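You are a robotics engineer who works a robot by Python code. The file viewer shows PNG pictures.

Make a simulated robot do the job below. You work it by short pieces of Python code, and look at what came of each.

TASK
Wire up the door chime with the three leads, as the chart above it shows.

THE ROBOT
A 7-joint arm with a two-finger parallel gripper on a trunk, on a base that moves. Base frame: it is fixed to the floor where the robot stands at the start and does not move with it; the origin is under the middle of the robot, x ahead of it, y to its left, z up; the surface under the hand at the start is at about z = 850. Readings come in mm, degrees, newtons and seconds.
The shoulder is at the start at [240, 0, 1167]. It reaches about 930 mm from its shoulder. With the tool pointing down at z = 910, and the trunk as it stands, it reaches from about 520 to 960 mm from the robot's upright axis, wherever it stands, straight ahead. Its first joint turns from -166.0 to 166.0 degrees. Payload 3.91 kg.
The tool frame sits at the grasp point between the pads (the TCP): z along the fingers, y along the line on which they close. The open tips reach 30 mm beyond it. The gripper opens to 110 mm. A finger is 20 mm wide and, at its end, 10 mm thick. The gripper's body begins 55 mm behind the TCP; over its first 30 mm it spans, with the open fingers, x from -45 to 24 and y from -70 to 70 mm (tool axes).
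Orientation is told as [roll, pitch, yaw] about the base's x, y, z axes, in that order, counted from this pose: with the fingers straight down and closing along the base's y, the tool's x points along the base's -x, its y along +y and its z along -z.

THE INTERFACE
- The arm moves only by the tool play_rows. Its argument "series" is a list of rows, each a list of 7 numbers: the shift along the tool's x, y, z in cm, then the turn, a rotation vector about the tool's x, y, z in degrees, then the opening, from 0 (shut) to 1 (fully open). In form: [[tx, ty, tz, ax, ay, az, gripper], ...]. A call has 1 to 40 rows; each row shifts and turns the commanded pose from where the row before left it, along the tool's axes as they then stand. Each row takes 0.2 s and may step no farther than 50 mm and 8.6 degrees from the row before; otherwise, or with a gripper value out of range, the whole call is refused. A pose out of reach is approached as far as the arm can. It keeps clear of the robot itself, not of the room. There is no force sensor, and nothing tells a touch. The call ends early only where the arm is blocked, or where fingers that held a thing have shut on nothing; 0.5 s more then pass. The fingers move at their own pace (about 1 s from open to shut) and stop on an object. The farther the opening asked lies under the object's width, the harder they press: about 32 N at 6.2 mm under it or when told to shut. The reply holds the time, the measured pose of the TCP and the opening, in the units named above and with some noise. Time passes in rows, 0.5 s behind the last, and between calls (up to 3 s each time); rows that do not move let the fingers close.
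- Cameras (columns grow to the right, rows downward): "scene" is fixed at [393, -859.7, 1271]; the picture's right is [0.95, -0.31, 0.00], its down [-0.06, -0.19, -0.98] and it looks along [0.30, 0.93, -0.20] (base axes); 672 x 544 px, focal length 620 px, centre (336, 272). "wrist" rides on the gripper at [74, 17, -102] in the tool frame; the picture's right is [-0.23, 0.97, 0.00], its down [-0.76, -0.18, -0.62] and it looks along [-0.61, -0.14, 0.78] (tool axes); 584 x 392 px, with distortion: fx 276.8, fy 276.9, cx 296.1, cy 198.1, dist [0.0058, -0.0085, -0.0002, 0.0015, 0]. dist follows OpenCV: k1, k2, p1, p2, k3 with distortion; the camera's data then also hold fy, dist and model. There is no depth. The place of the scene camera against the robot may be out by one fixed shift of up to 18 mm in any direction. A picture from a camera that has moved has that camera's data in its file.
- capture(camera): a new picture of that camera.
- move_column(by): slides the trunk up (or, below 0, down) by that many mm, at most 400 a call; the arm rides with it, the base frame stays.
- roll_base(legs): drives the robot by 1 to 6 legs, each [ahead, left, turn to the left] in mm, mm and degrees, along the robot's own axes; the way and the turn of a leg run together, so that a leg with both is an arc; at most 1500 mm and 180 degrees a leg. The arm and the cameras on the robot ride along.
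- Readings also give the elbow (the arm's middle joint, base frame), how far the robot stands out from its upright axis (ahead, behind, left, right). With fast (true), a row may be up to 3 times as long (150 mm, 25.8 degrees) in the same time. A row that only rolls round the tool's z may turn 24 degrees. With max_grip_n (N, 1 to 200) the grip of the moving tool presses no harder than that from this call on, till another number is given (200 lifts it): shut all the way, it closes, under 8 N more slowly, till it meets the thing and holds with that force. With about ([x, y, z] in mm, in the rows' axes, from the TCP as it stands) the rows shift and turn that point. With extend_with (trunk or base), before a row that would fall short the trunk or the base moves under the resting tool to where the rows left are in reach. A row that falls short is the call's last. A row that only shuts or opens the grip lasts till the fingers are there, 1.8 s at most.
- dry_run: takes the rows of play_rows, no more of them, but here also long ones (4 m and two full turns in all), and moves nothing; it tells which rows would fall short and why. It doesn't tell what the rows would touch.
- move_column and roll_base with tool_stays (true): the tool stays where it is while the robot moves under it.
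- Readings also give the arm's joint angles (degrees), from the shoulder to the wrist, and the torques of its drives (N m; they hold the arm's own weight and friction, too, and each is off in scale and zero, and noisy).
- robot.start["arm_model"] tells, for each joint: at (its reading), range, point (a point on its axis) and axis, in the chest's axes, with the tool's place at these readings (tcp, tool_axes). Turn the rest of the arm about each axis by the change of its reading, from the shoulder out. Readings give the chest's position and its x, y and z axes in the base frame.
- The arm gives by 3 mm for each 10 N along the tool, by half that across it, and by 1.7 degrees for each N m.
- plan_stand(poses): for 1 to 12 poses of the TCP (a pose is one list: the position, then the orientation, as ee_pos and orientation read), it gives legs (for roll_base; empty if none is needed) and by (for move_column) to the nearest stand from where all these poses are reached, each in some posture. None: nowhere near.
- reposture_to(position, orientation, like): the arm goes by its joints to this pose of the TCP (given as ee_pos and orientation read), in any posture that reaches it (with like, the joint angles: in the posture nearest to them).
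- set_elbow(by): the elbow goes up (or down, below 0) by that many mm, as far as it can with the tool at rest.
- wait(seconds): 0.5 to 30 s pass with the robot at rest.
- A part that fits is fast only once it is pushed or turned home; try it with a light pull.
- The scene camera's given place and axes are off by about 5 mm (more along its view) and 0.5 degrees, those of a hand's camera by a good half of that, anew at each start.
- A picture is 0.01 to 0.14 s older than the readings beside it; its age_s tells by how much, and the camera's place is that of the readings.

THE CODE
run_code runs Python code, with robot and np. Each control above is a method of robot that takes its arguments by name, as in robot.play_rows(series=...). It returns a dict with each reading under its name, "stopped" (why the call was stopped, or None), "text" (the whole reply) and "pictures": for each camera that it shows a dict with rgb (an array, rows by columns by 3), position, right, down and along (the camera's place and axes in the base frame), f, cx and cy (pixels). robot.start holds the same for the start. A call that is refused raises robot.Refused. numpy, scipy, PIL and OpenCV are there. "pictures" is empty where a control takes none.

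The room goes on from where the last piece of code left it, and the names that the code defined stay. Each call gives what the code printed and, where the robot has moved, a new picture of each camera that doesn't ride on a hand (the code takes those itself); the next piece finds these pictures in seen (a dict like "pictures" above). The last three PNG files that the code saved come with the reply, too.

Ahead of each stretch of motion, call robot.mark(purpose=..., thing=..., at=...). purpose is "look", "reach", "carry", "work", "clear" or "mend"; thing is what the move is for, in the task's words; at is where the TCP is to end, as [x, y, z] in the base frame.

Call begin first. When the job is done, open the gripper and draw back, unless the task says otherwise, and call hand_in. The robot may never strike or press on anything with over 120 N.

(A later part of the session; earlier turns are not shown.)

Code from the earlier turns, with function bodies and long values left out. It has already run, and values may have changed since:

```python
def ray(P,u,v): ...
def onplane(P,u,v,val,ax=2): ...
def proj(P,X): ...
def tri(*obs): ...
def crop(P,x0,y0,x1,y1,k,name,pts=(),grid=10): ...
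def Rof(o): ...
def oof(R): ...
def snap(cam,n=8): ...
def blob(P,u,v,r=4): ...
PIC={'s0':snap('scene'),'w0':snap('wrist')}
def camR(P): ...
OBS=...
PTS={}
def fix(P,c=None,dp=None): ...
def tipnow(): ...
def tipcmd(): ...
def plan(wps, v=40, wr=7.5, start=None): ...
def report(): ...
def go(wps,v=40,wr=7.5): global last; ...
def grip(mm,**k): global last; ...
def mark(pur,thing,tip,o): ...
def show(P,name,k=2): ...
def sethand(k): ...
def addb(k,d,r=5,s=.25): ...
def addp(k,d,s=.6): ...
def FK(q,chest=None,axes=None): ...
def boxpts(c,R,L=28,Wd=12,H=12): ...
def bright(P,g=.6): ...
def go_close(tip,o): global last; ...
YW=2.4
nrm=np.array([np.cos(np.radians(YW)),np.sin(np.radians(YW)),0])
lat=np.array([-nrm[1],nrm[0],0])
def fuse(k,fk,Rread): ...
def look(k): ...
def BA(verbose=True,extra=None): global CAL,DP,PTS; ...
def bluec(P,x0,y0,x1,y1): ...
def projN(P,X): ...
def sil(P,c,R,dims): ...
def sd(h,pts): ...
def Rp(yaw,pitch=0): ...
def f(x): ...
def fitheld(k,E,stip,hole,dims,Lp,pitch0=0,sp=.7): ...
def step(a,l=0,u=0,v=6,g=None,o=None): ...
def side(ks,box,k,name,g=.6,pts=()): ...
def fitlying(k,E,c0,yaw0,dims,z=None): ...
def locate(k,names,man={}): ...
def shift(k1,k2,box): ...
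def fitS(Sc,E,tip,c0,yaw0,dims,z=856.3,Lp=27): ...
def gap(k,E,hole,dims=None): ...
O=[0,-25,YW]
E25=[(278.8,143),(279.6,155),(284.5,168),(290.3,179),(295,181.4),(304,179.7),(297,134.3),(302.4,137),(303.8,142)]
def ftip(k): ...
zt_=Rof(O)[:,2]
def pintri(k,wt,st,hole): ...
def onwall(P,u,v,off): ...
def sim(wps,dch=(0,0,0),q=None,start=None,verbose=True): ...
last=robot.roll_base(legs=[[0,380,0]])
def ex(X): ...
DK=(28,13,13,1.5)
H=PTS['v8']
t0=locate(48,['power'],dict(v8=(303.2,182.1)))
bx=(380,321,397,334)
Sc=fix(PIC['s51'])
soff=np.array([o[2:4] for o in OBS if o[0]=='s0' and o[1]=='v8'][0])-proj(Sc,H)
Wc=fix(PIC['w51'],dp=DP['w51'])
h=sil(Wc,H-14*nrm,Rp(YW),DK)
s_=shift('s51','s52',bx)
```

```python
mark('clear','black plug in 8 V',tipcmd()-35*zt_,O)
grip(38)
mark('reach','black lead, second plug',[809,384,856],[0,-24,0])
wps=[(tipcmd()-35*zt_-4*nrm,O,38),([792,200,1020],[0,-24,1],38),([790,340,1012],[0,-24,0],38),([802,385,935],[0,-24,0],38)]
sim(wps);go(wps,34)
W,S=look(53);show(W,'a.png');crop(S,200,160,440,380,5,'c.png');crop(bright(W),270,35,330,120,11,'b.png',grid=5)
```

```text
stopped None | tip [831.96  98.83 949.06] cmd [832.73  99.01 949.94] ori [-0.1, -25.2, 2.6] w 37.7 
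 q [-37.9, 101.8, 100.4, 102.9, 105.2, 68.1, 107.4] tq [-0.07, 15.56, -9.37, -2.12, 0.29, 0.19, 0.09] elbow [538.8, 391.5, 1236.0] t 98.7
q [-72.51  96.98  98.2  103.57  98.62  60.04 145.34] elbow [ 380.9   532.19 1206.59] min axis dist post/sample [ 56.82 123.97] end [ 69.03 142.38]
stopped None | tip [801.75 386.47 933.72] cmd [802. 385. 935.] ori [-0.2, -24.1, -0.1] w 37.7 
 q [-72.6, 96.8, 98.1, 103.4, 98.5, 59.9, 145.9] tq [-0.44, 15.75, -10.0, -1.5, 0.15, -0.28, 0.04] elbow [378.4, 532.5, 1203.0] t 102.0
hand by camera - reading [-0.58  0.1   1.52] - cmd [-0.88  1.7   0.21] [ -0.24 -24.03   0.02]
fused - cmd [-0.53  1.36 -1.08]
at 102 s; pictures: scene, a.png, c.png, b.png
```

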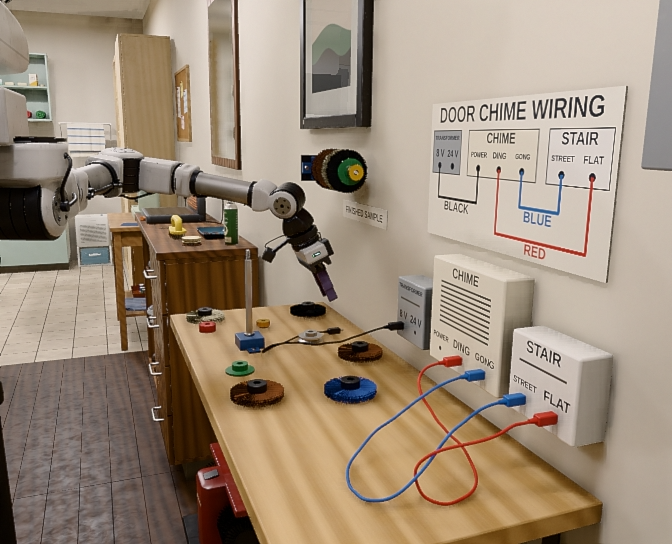

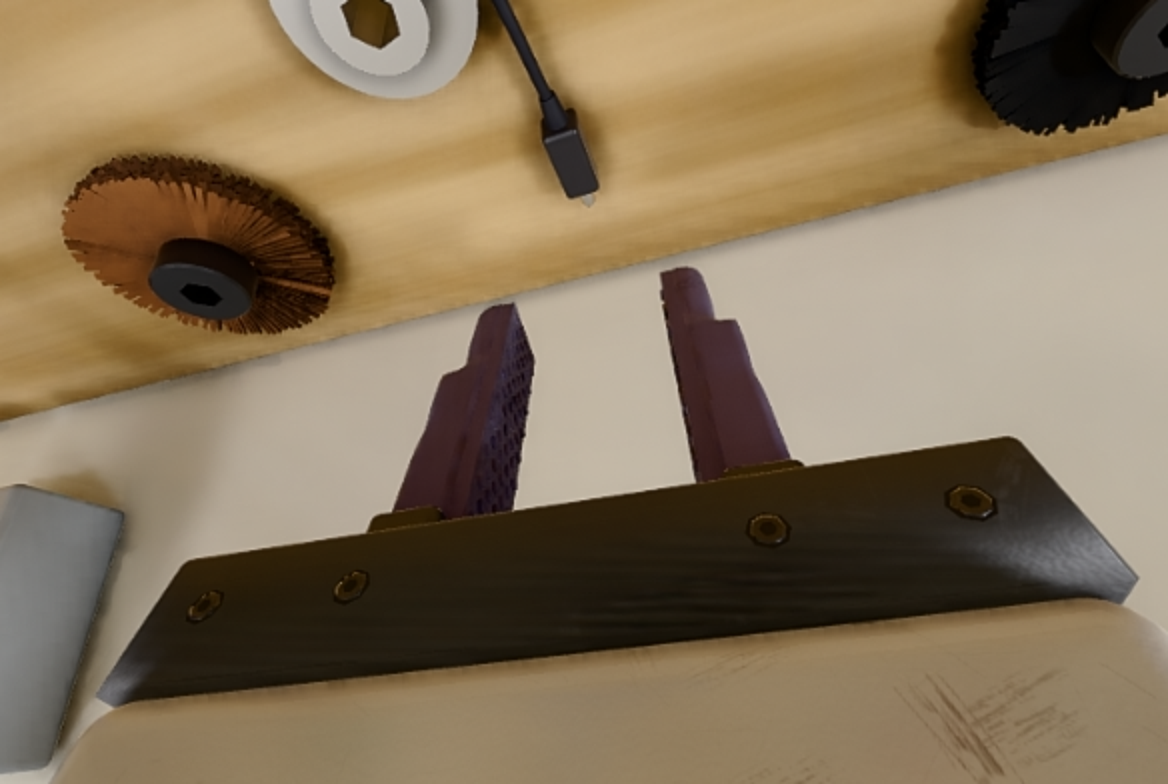

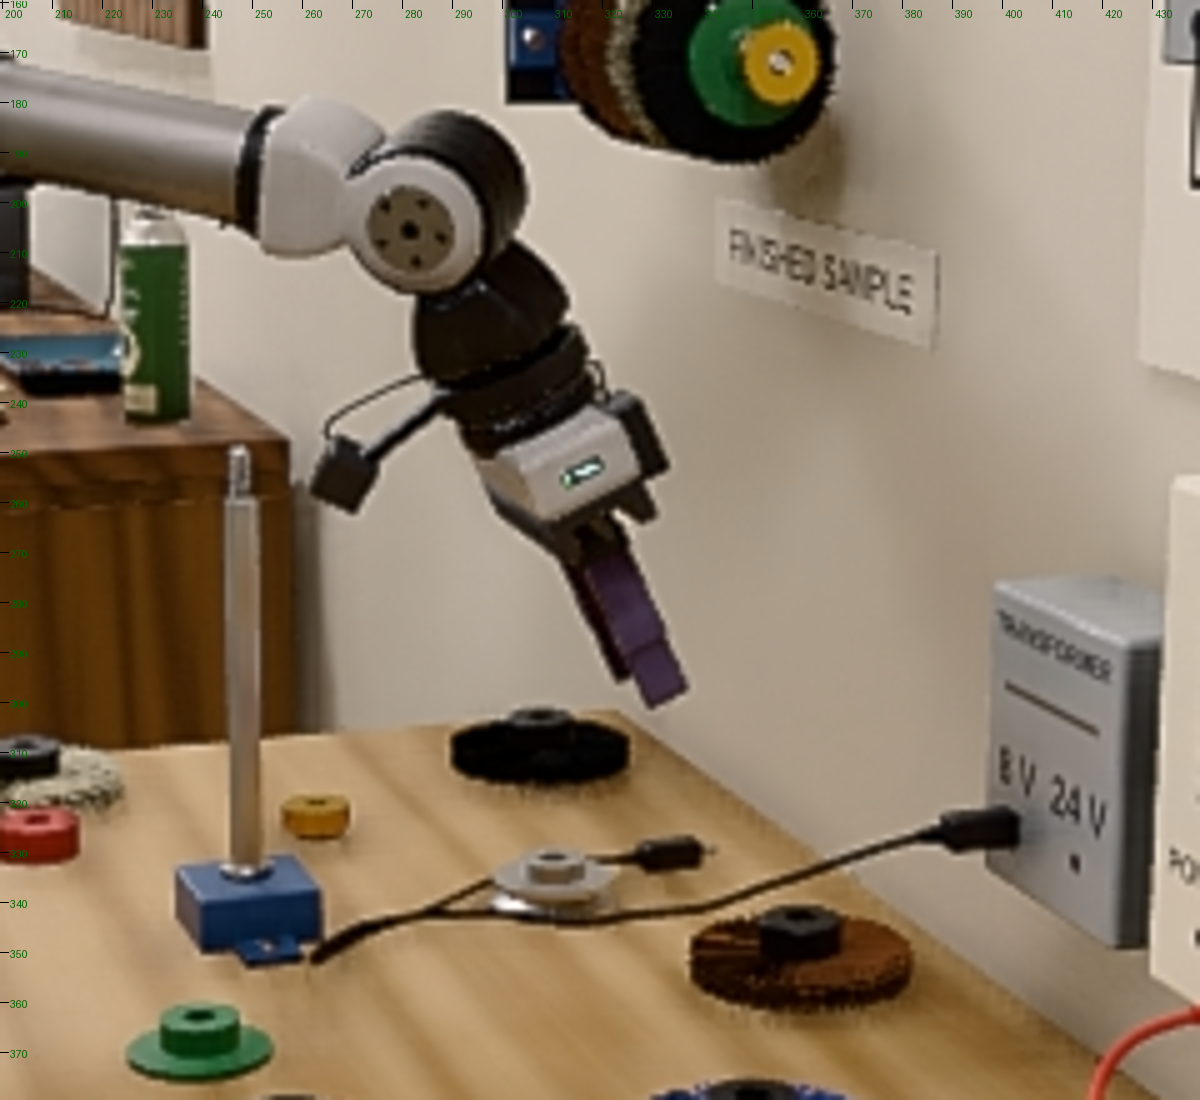

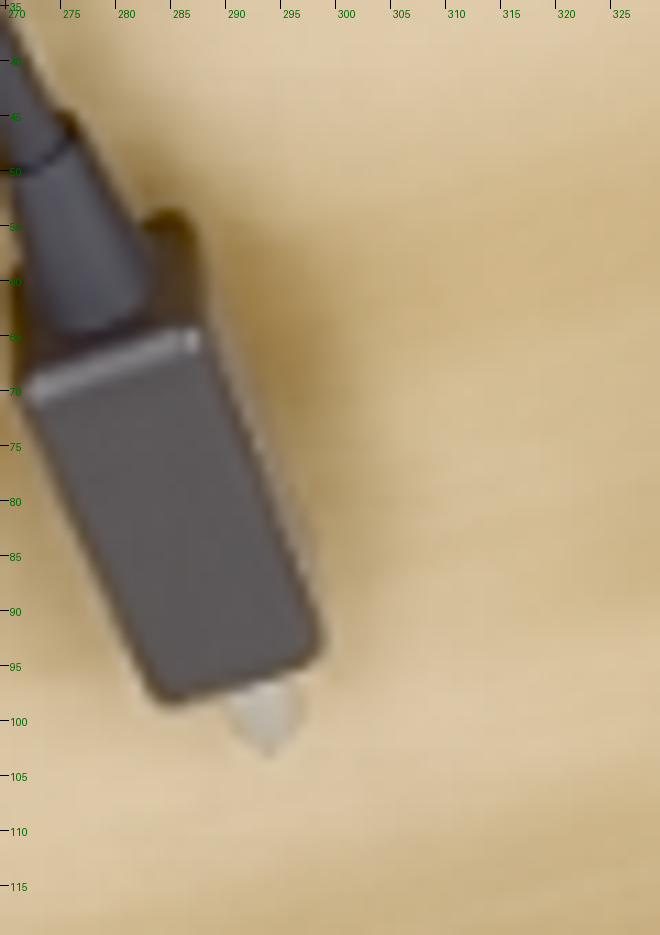

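```python
kB=fitlying(53,[(270.4,61),(270.8,70),(276.3,83),(282,95.5),(287,98.6),(297,95.6),(299.3,91),(295.3,79),(288.3,59),(285,53.5)],(809,385),8,DK,856)
Og=[0,-24,2];c=np.r_[kB[:2]+[-.7,-.8],855.4];wps=[(c+[-6,0,35],Og,38),(c,Og,38)]
q=sim(wps);a,A,pts=FK(q);print(pts)
d=pts[4]-pts[5];d/=np.linalg.norm(d);v=np.array([618,356,1056])-pts[5];print('post top along forearm',v@d,'off axis',np.linalg.norm(v-(v@d)*d))
assert np.linalg.norm(v-(v@d)*d)>65 and abs(kB[2]-2)<10
go(wps,18)
W,S=look(54);show(W,'a.png');crop(S,200,160,440,380,5,'c.png');crop(bright(W),255,110,345,200,11,'b.png',E25,grid=5)
```

```text
lying [810.87 383.15   4.02] cost 46.71700071443951
q [-69.38  91.07 104.89 100.23 107.09  55.62 140.67] elbow [ 397.73  526.53 1163.29] min axis dist post/sample [ 64.96 146.19] end [ 69.26 184.17]
[[ 239.9   201.08 1265.6 ]
 [ 239.9   201.08 1165.6 ]
 [ 277.67  302.22 1167.57]
 [ 397.73  526.53 1163.29]
 [ 511.27  499.98 1132.74]
 [ 714.57  378.96 1070.04]
 [ 743.03  379.96 1006.09]]
post top along forearm 65.26395785822318 off axis 76.09772934497067
stopped None | tip [809.35 381.17 855.52] cmd [810.17 382.35 855.4 ] ori [-0.3, -24.1, 2.0] w 37.7 
 q [-69.6, 90.0, 104.6, 100.3, 107.9, 55.9, 140.7] tq [-0.61, 15.91, -9.49, -0.71, 0.26, -0.25, 0.0] elbow [397.7, 528.7, 1161.1] t 103.7
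hand by camera - reading [0.68 1.04 0.33] - cmd [-0.19  0.02  0.42] [ -0.27 -24.03   2.2 ]
fused - cmd [-0.77 -0.83  0.19]
at 104 s; pictures: scene, a.png, c.png, b.png
```

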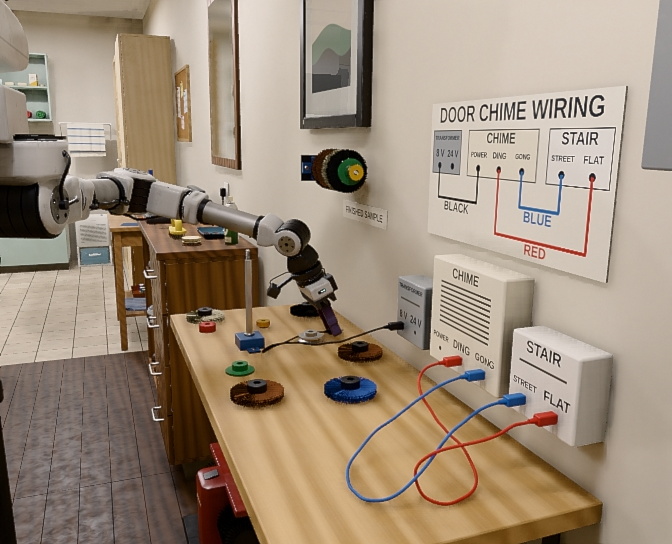

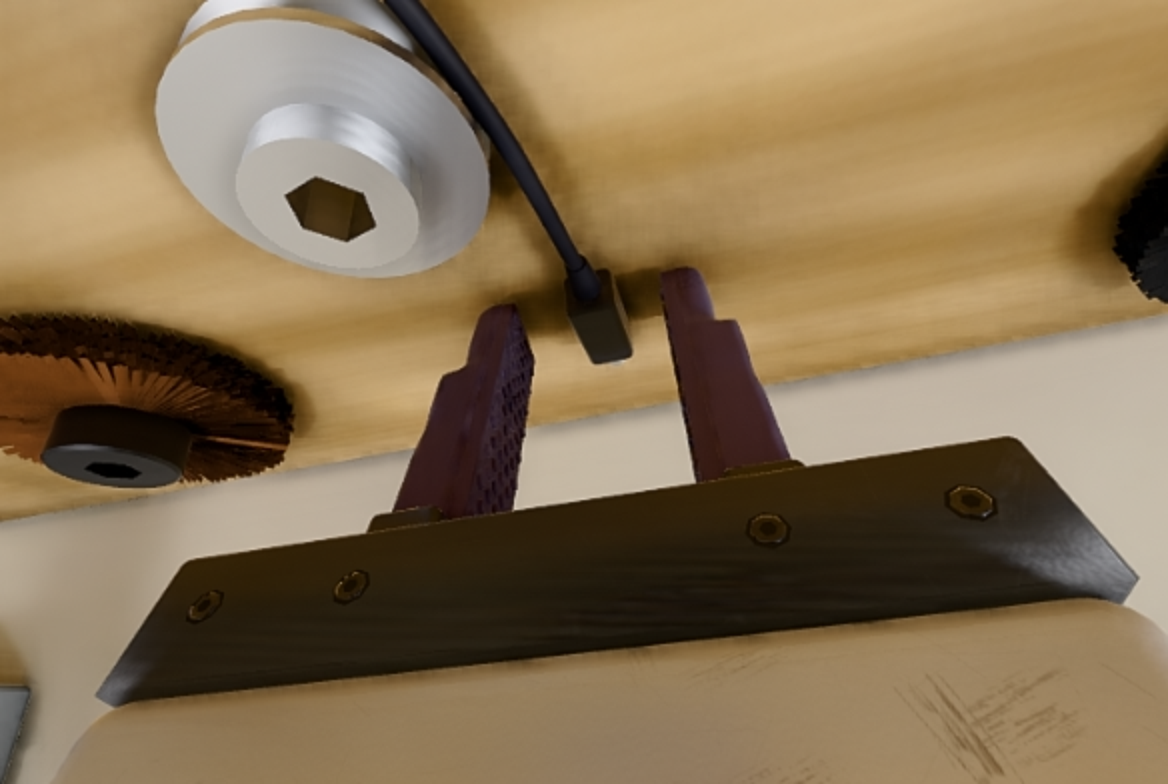

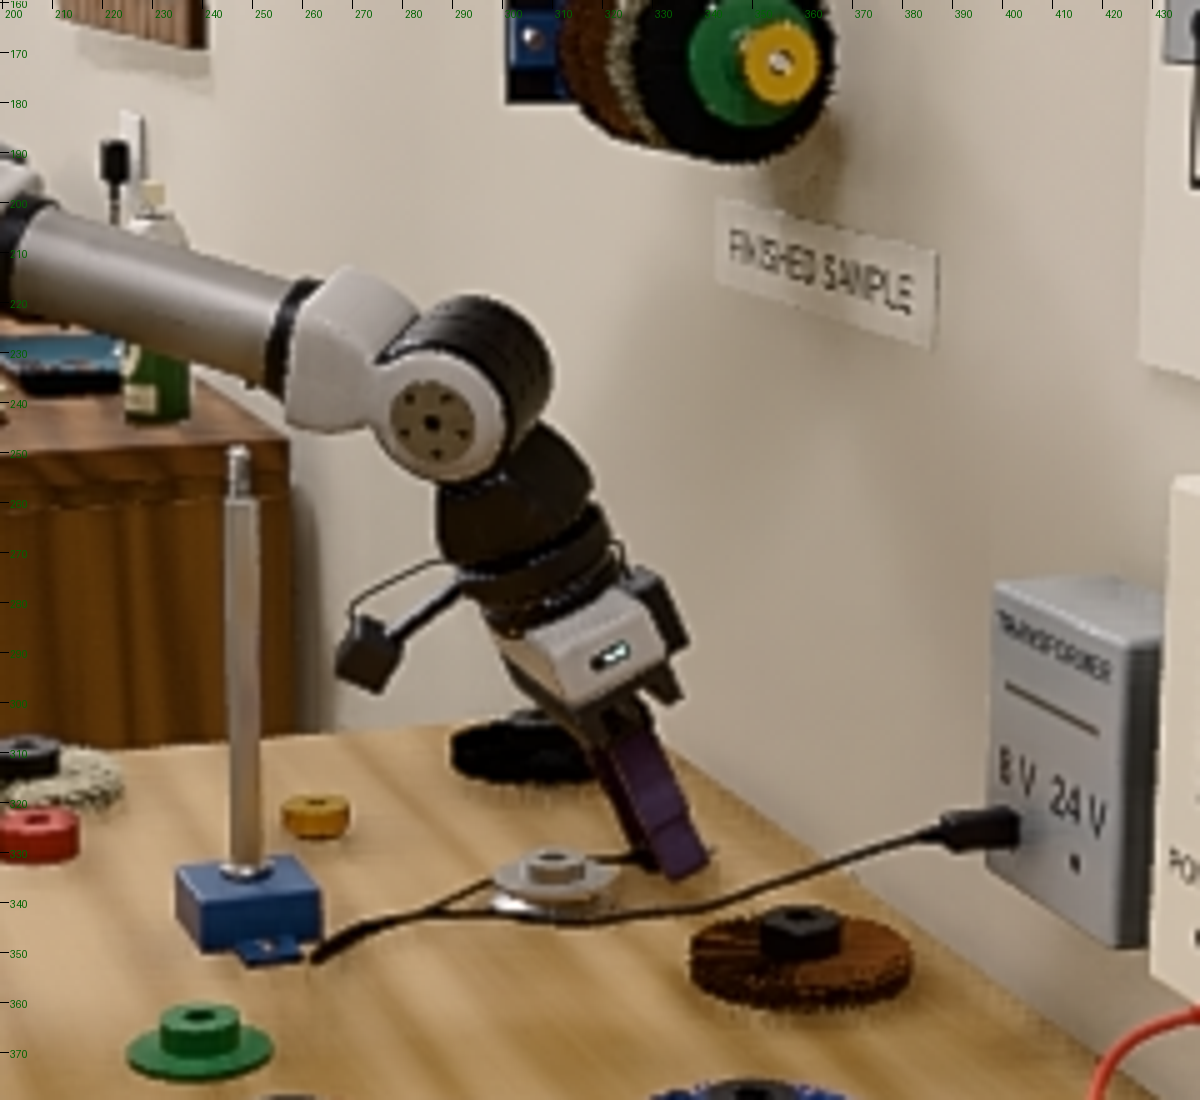

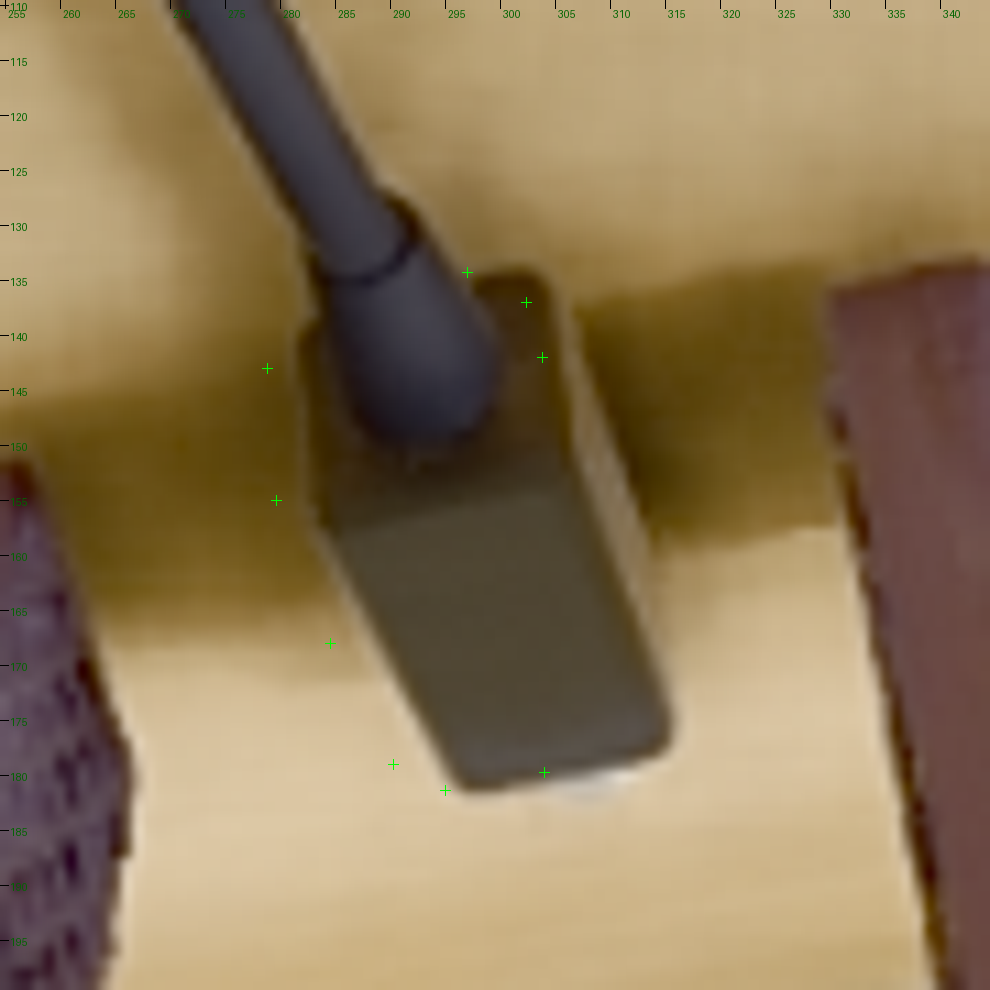

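```python
go_close(tipcmd()+[0,1.5,0],Og)
look(55)
assert 10.5<last['grip_width']<12.8
H=PTS['power'];O=[0,-24,YW];zt_=Rof(O)[:,2]
mark('carry','black lead, second plug, to CHIME POWER',H-13*nrm,O)
wps=[([808,398,880],[0,-24,-2],0),([790,385,1000],[0,-24,0],0),([785,310,1040],[0,-24,0],0)]
sim(wps);go(wps,20)
W,S=look(56);side(['w55','w56'],(268,122,316,192),12,'b.png',pts=E25);crop(S,170,200,420,420,6,'c.png')
```

```text
stopped None | tip [809.05 382.47 856.22] cmd [810.17 383.85 855.4 ] ori [-0.3, -24.1, 2.0] w 11.9 
 q [-69.6, 90.0, 104.6, 100.1, 107.8, 55.9, 140.9] tq [-0.55, 15.43, -9.67, -0.8, 0.24, -0.17, 0.1] elbow [392.8, 529.9, 1158.9] t 104.8
hand by camera - reading [ 0.78 -0.99 -1.28] - cmd [-0.39 -2.21 -0.48] [ -0.17 -24.1    2.29]
fused - cmd [-0.8 -1.7  0.1]
q [-69.83 106.18  88.5  110.02  90.55  67.8  136.54] elbow [ 390.8   513.54 1271.02] min axis dist post/sample [ 71.32 119.04] end [ 89.67 120.61]
stopped None | tip [ 783.9   307.98 1037.69] cmd [ 785.  310. 1040.] ori [0.0, -24.0, -0.1] w 11.8 
 q [-69.7, 106.4, 88.3, 110.3, 90.5, 68.0, 136.2] tq [-0.36, 14.05, -9.38, -3.21, 0.23, -0.12, 0.13] elbow [390.9, 514.4, 1269.2] t 108.1
hand by camera - reading [-0.69  0.38  2.8 ] - cmd [-1.79 -1.62  0.49] [  0.04 -23.91   0.  ]
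fused - cmd [-1.22 -1.54 -0.86]
at 108 s; pictures: scene, b.png, c.png
```

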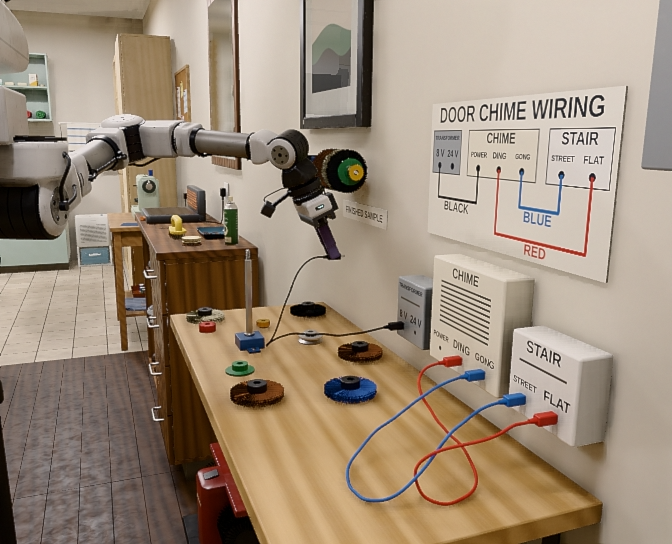

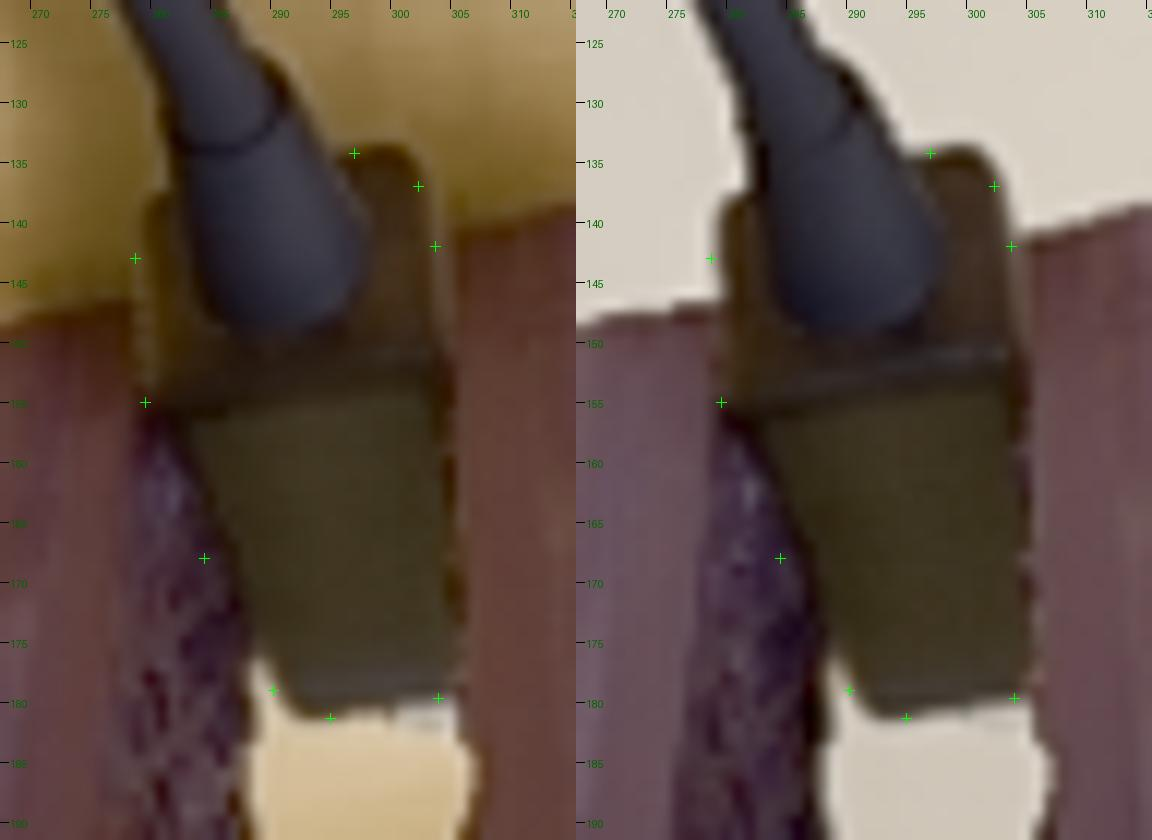

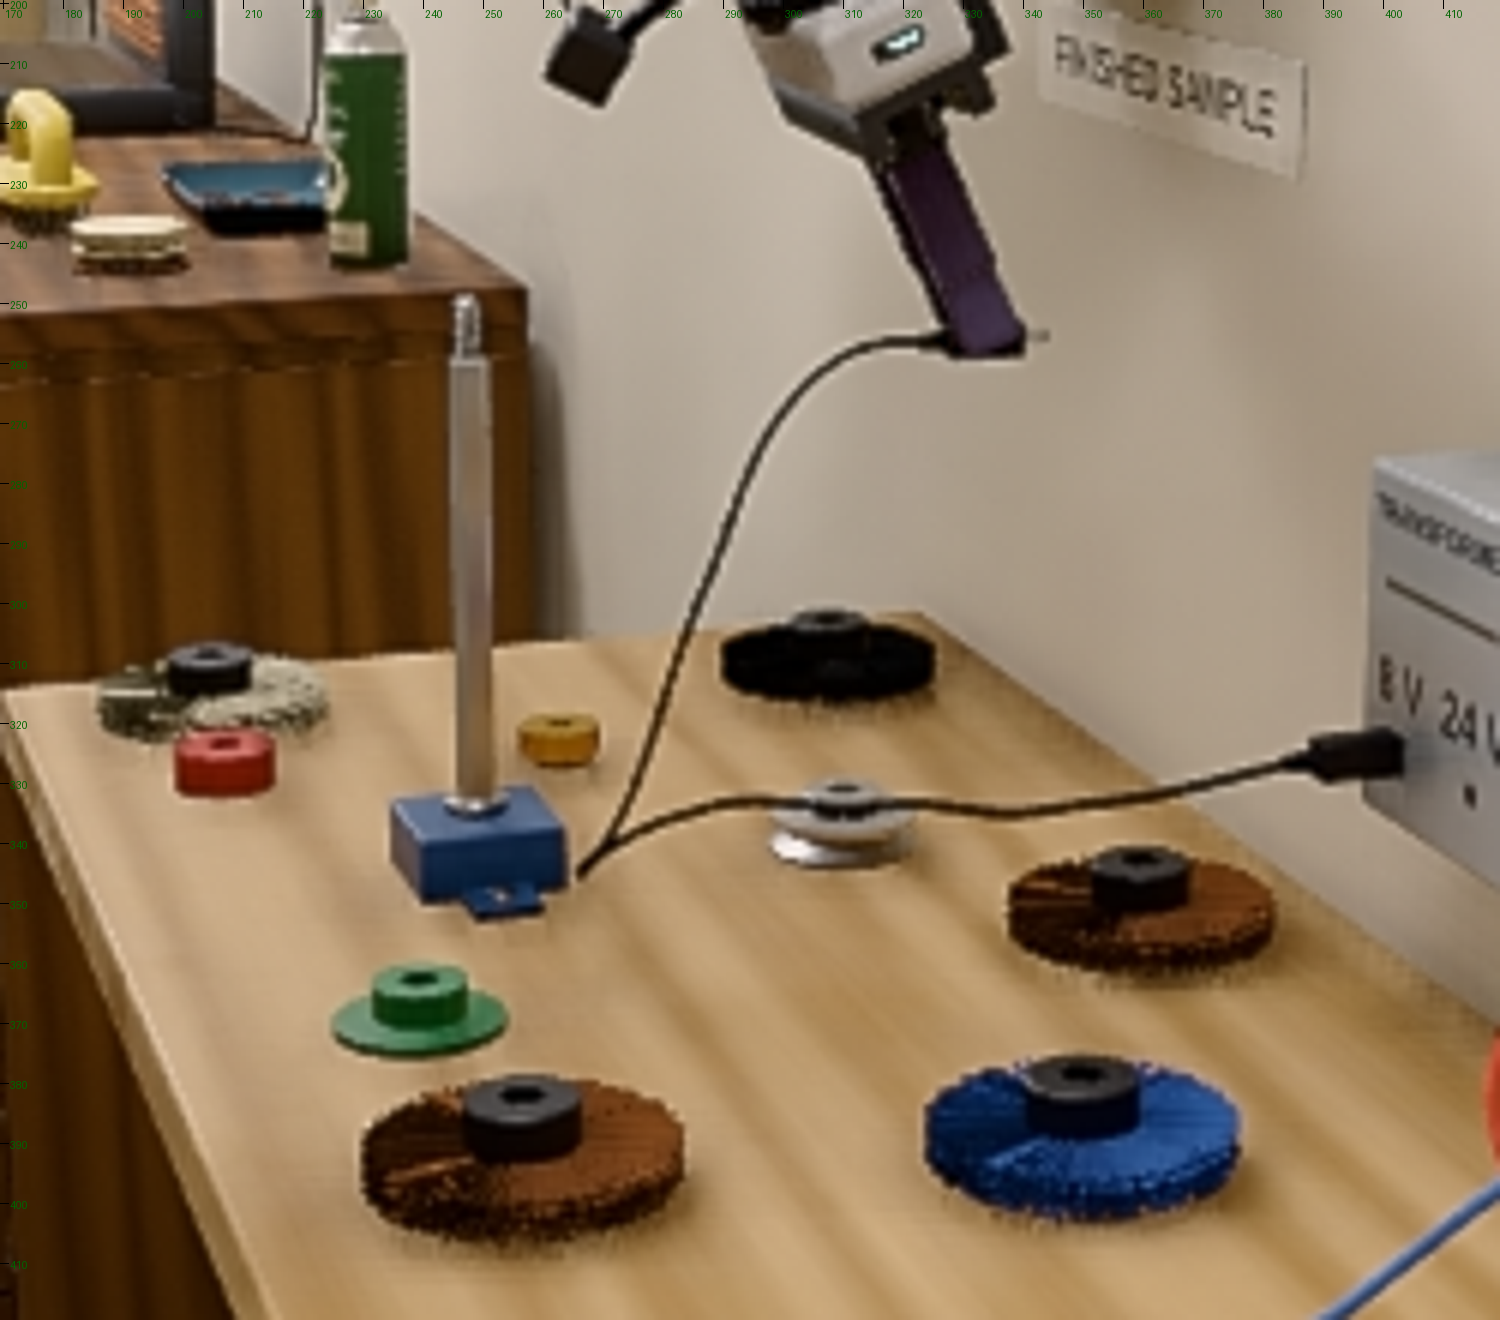

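```python
wps=[([792,220,1105],O,0),([802,90,1135],O,0),([810,-22,1055],O,0)]
sim(wps);go(wps,24)
W,S=look(57);crop(S,170,200,480,440,5,'c.png');show(W,'a.png')
```

```text
q [-22.59 113.25  96.34  95.37  90.78  75.54 103.24] elbow [ 559.69  298.96 1305.83] min axis dist post/sample [101.84 119.11] end [260.6  267.19]
stopped None | tip [ 809.94  -22.68 1053.72] cmd [ 810.  -22. 1055.] ori [0.1, -24.1, 2.2] w 11.8 
 q [-23.2, 105.2, 89.0, 95.6, 98.0, 83.4, 104.1] tq [-1.21, 16.03, -9.63, -2.78, 0.32, -0.02, 0.05] elbow [572.3, 306.2, 1259.4] t 112.2
hand by camera - reading [0.02 1.79 0.76] - cmd [-0.09  1.1  -0.54] [  0.16 -23.95   2.19]
fused - cmd [-0.2   0.62 -1.14]
at 112 s; pictures: scene, c.png, a.png
```

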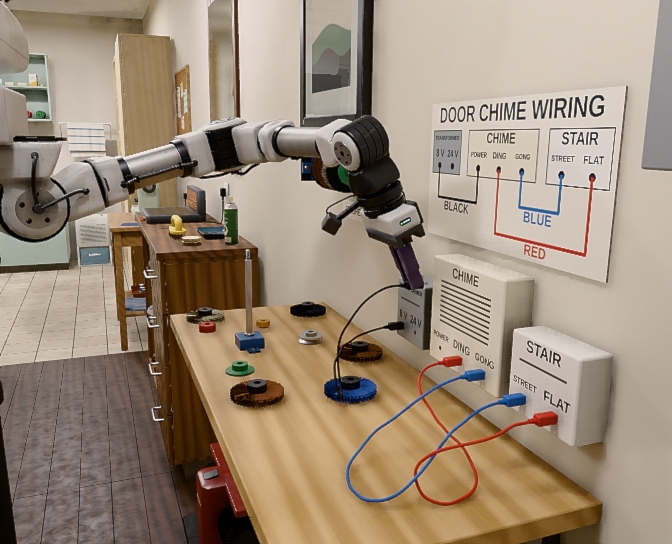

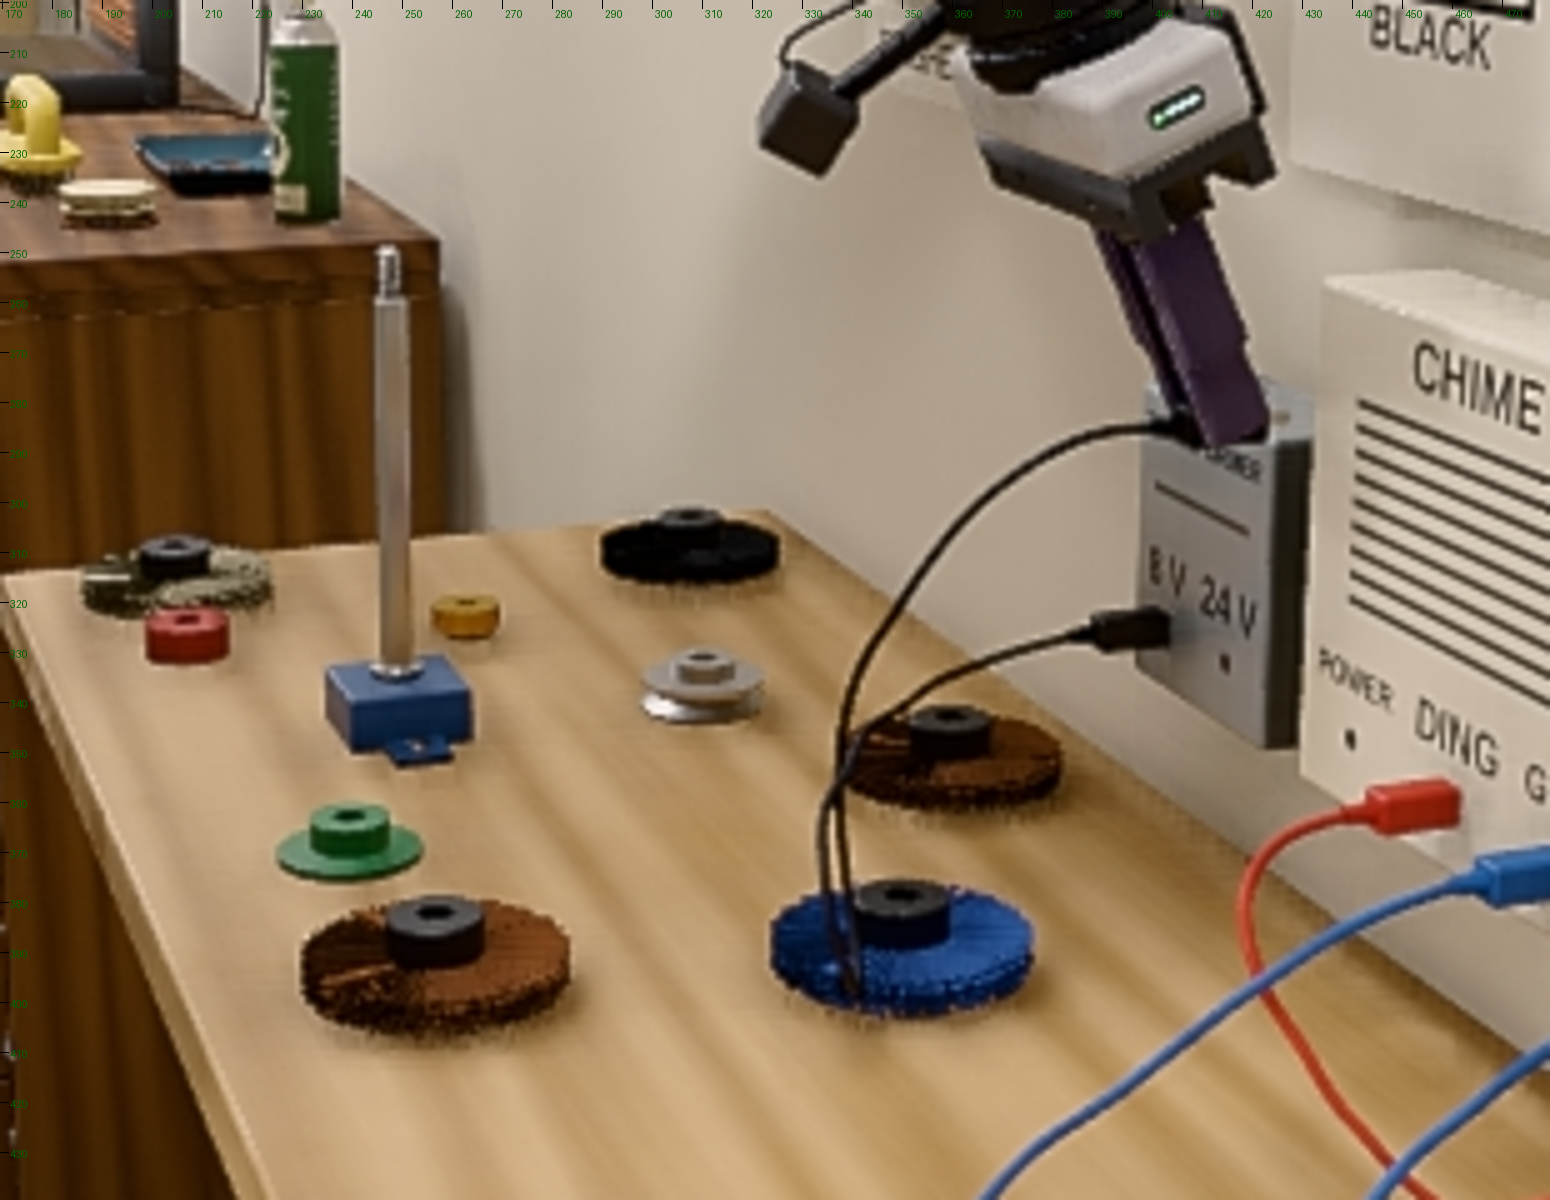

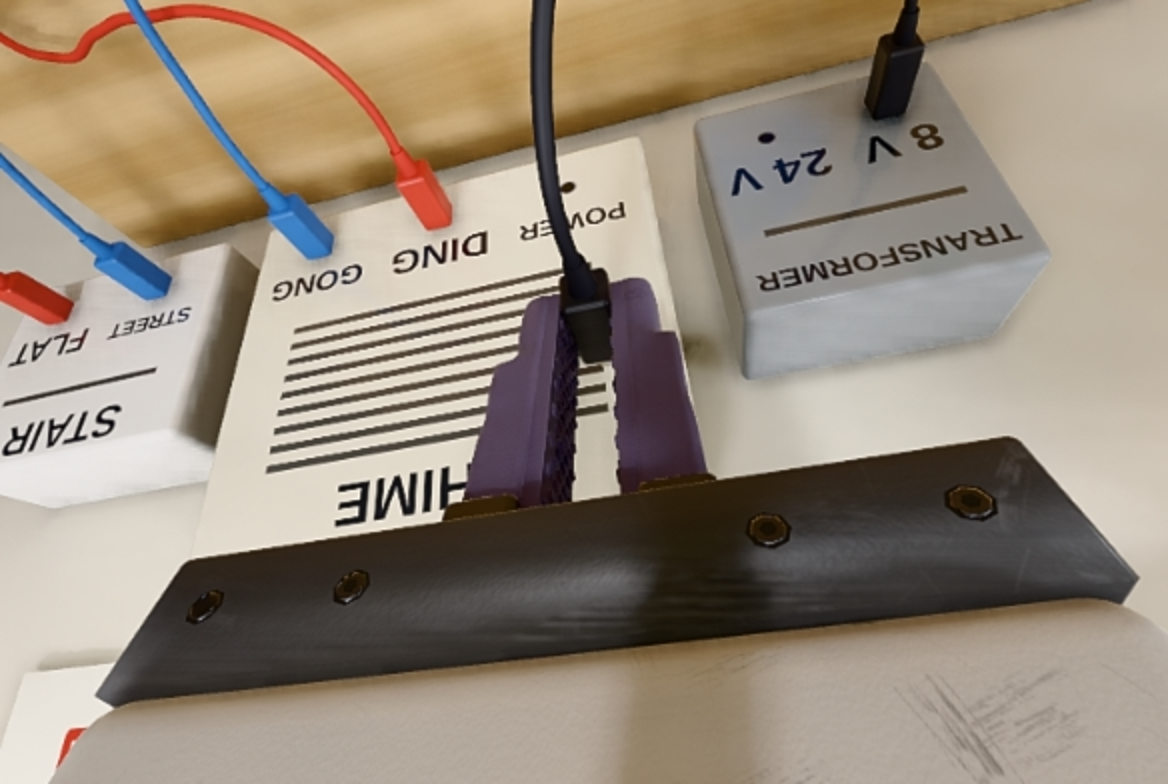

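```python
go([([812,-31,975],O,0),(H-37*nrm+1.2*lat+[0,0,.3],O,0)],18)
W,S=look(58);crop(S,210,270,480,440,5,'a.png');crop(bright(W,.8),272,122,316,200,13,'b.png',E25,grid=5);crop(S,420,338,450,358,30,'c.png',grid=1)
```

```text
stopped None | tip [820.94 -32.28 949.52] cmd [818.71 -32.36 949.93] ori [0.1, -24.1, 2.2] w 11.8 
 q [-20.4, 97.5, 97.4, 94.6, 106.9, 77.0, 100.3] tq [-0.74, 16.61, -9.39, -1.59, 0.44, 0.01, 0.06] elbow [586.4, 295.9, 1209.9] t 114.2
hand by camera - reading [-0.83 -1.56  0.52] - cmd [ 1.35 -1.48  0.09] [  0.07 -23.92   2.14]
fused - cmd [ 1.63 -0.62 -0.18]
at 114 s; pictures: scene, a.png, b.png, c.png
```

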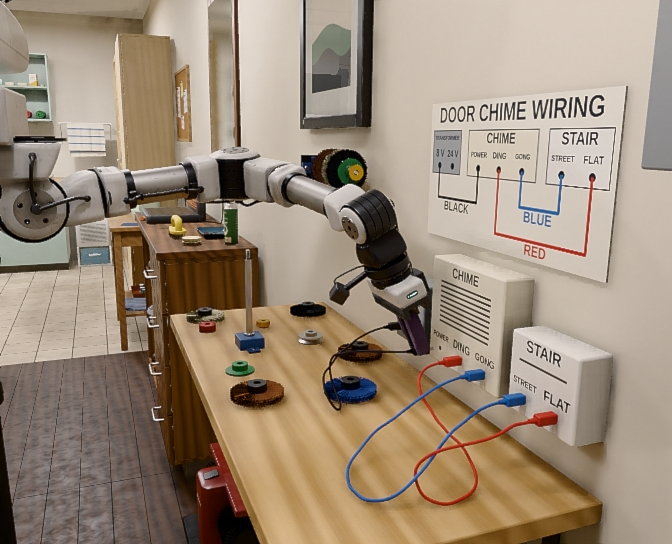

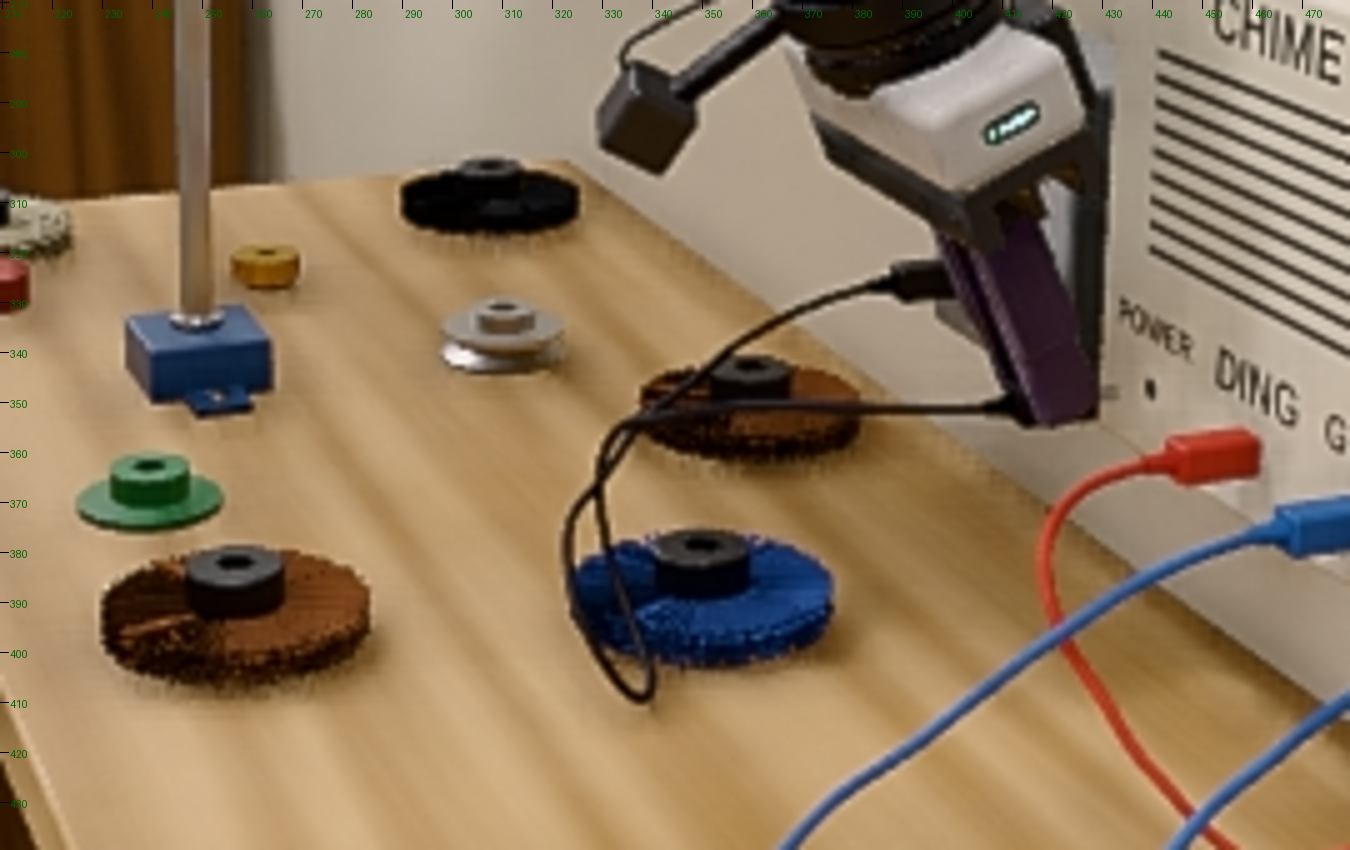

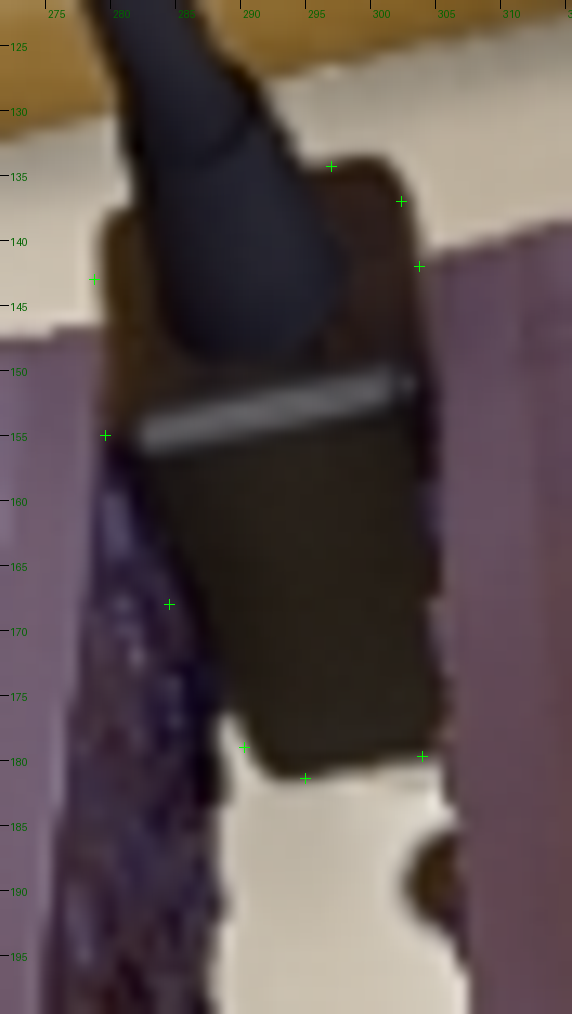

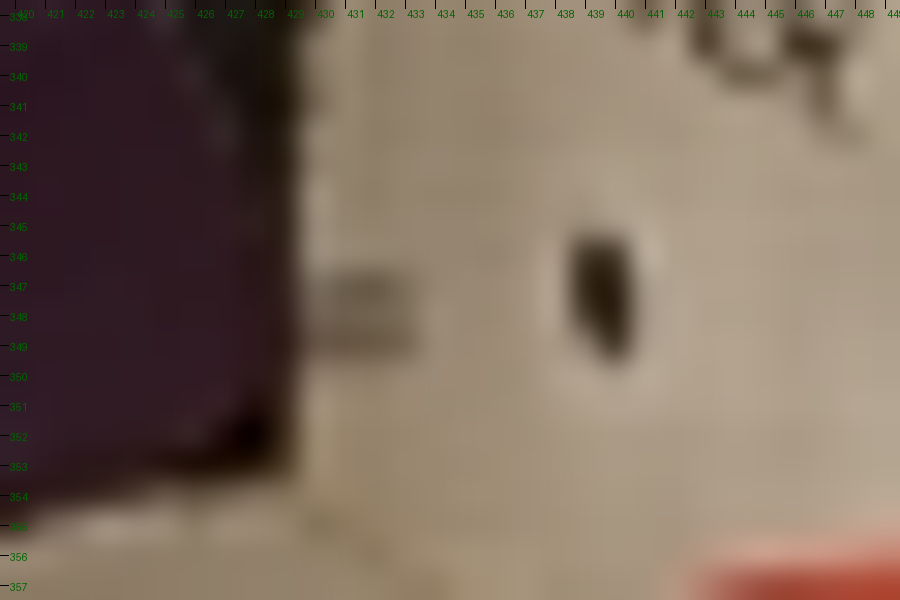

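```python
locate(58,['v24'],dict(power=(307.2,189.4)))
a,l,u=pintri(58,(304.0,179.7),(433.3,347.9),'power')
assert abs(l)<2.5 and abs(u)<2 and a<16
step(a-3,l*.9,u)
W,S=look(59);t0=locate(59,['v24']);print(proj(fix(W,dp=DP['w59']),PTS['power']))
crop(bright(W,.7),284,168,316,198,24,'a.png',grid=2);crop(S,420,338,450,358,30,'b.png',grid=1)
```

```text
located ['power', 'v24'] [-0.12  0.01 -0.24  0.   -0.    0.01] res [-0.11 -0.04  0.08  0.04]
tip seen [820.11 -33.08 949.85] minus cmd [ 1.4  -0.71 -0.08]
tri: along 11.51 lat -0.22 up 0.11 [0.43, 0.43] range 172.14612779153322
stopped None | tip [826.79 -32.85 949.05] cmd [827.21 -32.2  950.04] ori [0.2, -23.8, 2.1] w 11.8 
 q [-19.9, 97.3, 97.4, 92.9, 106.7, 76.6, 101.6] tq [-0.53, 16.73, -9.4, -2.04, 0.51, 0.04, -0.02] elbow [587.4, 291.5, 1207.2] t 115.0
hand by camera - reading [ 0.5   0.13 -0.15] - cmd [ 0.18 -0.56 -1.1 ] [  0.17 -23.95   2.14]
fused - cmd [ 0.13 -0.87 -0.76]
located ['v24'] [-0.06  0.74  0.15 -0.04 -0.01  0.02] res [-0.01  0.11]
tip seen [827.79 -33.26 949.91] minus cmd [ 0.58 -1.06 -0.13]
[305.75 183.46]
at 115 s; pictures: scene, a.png, b.png
```

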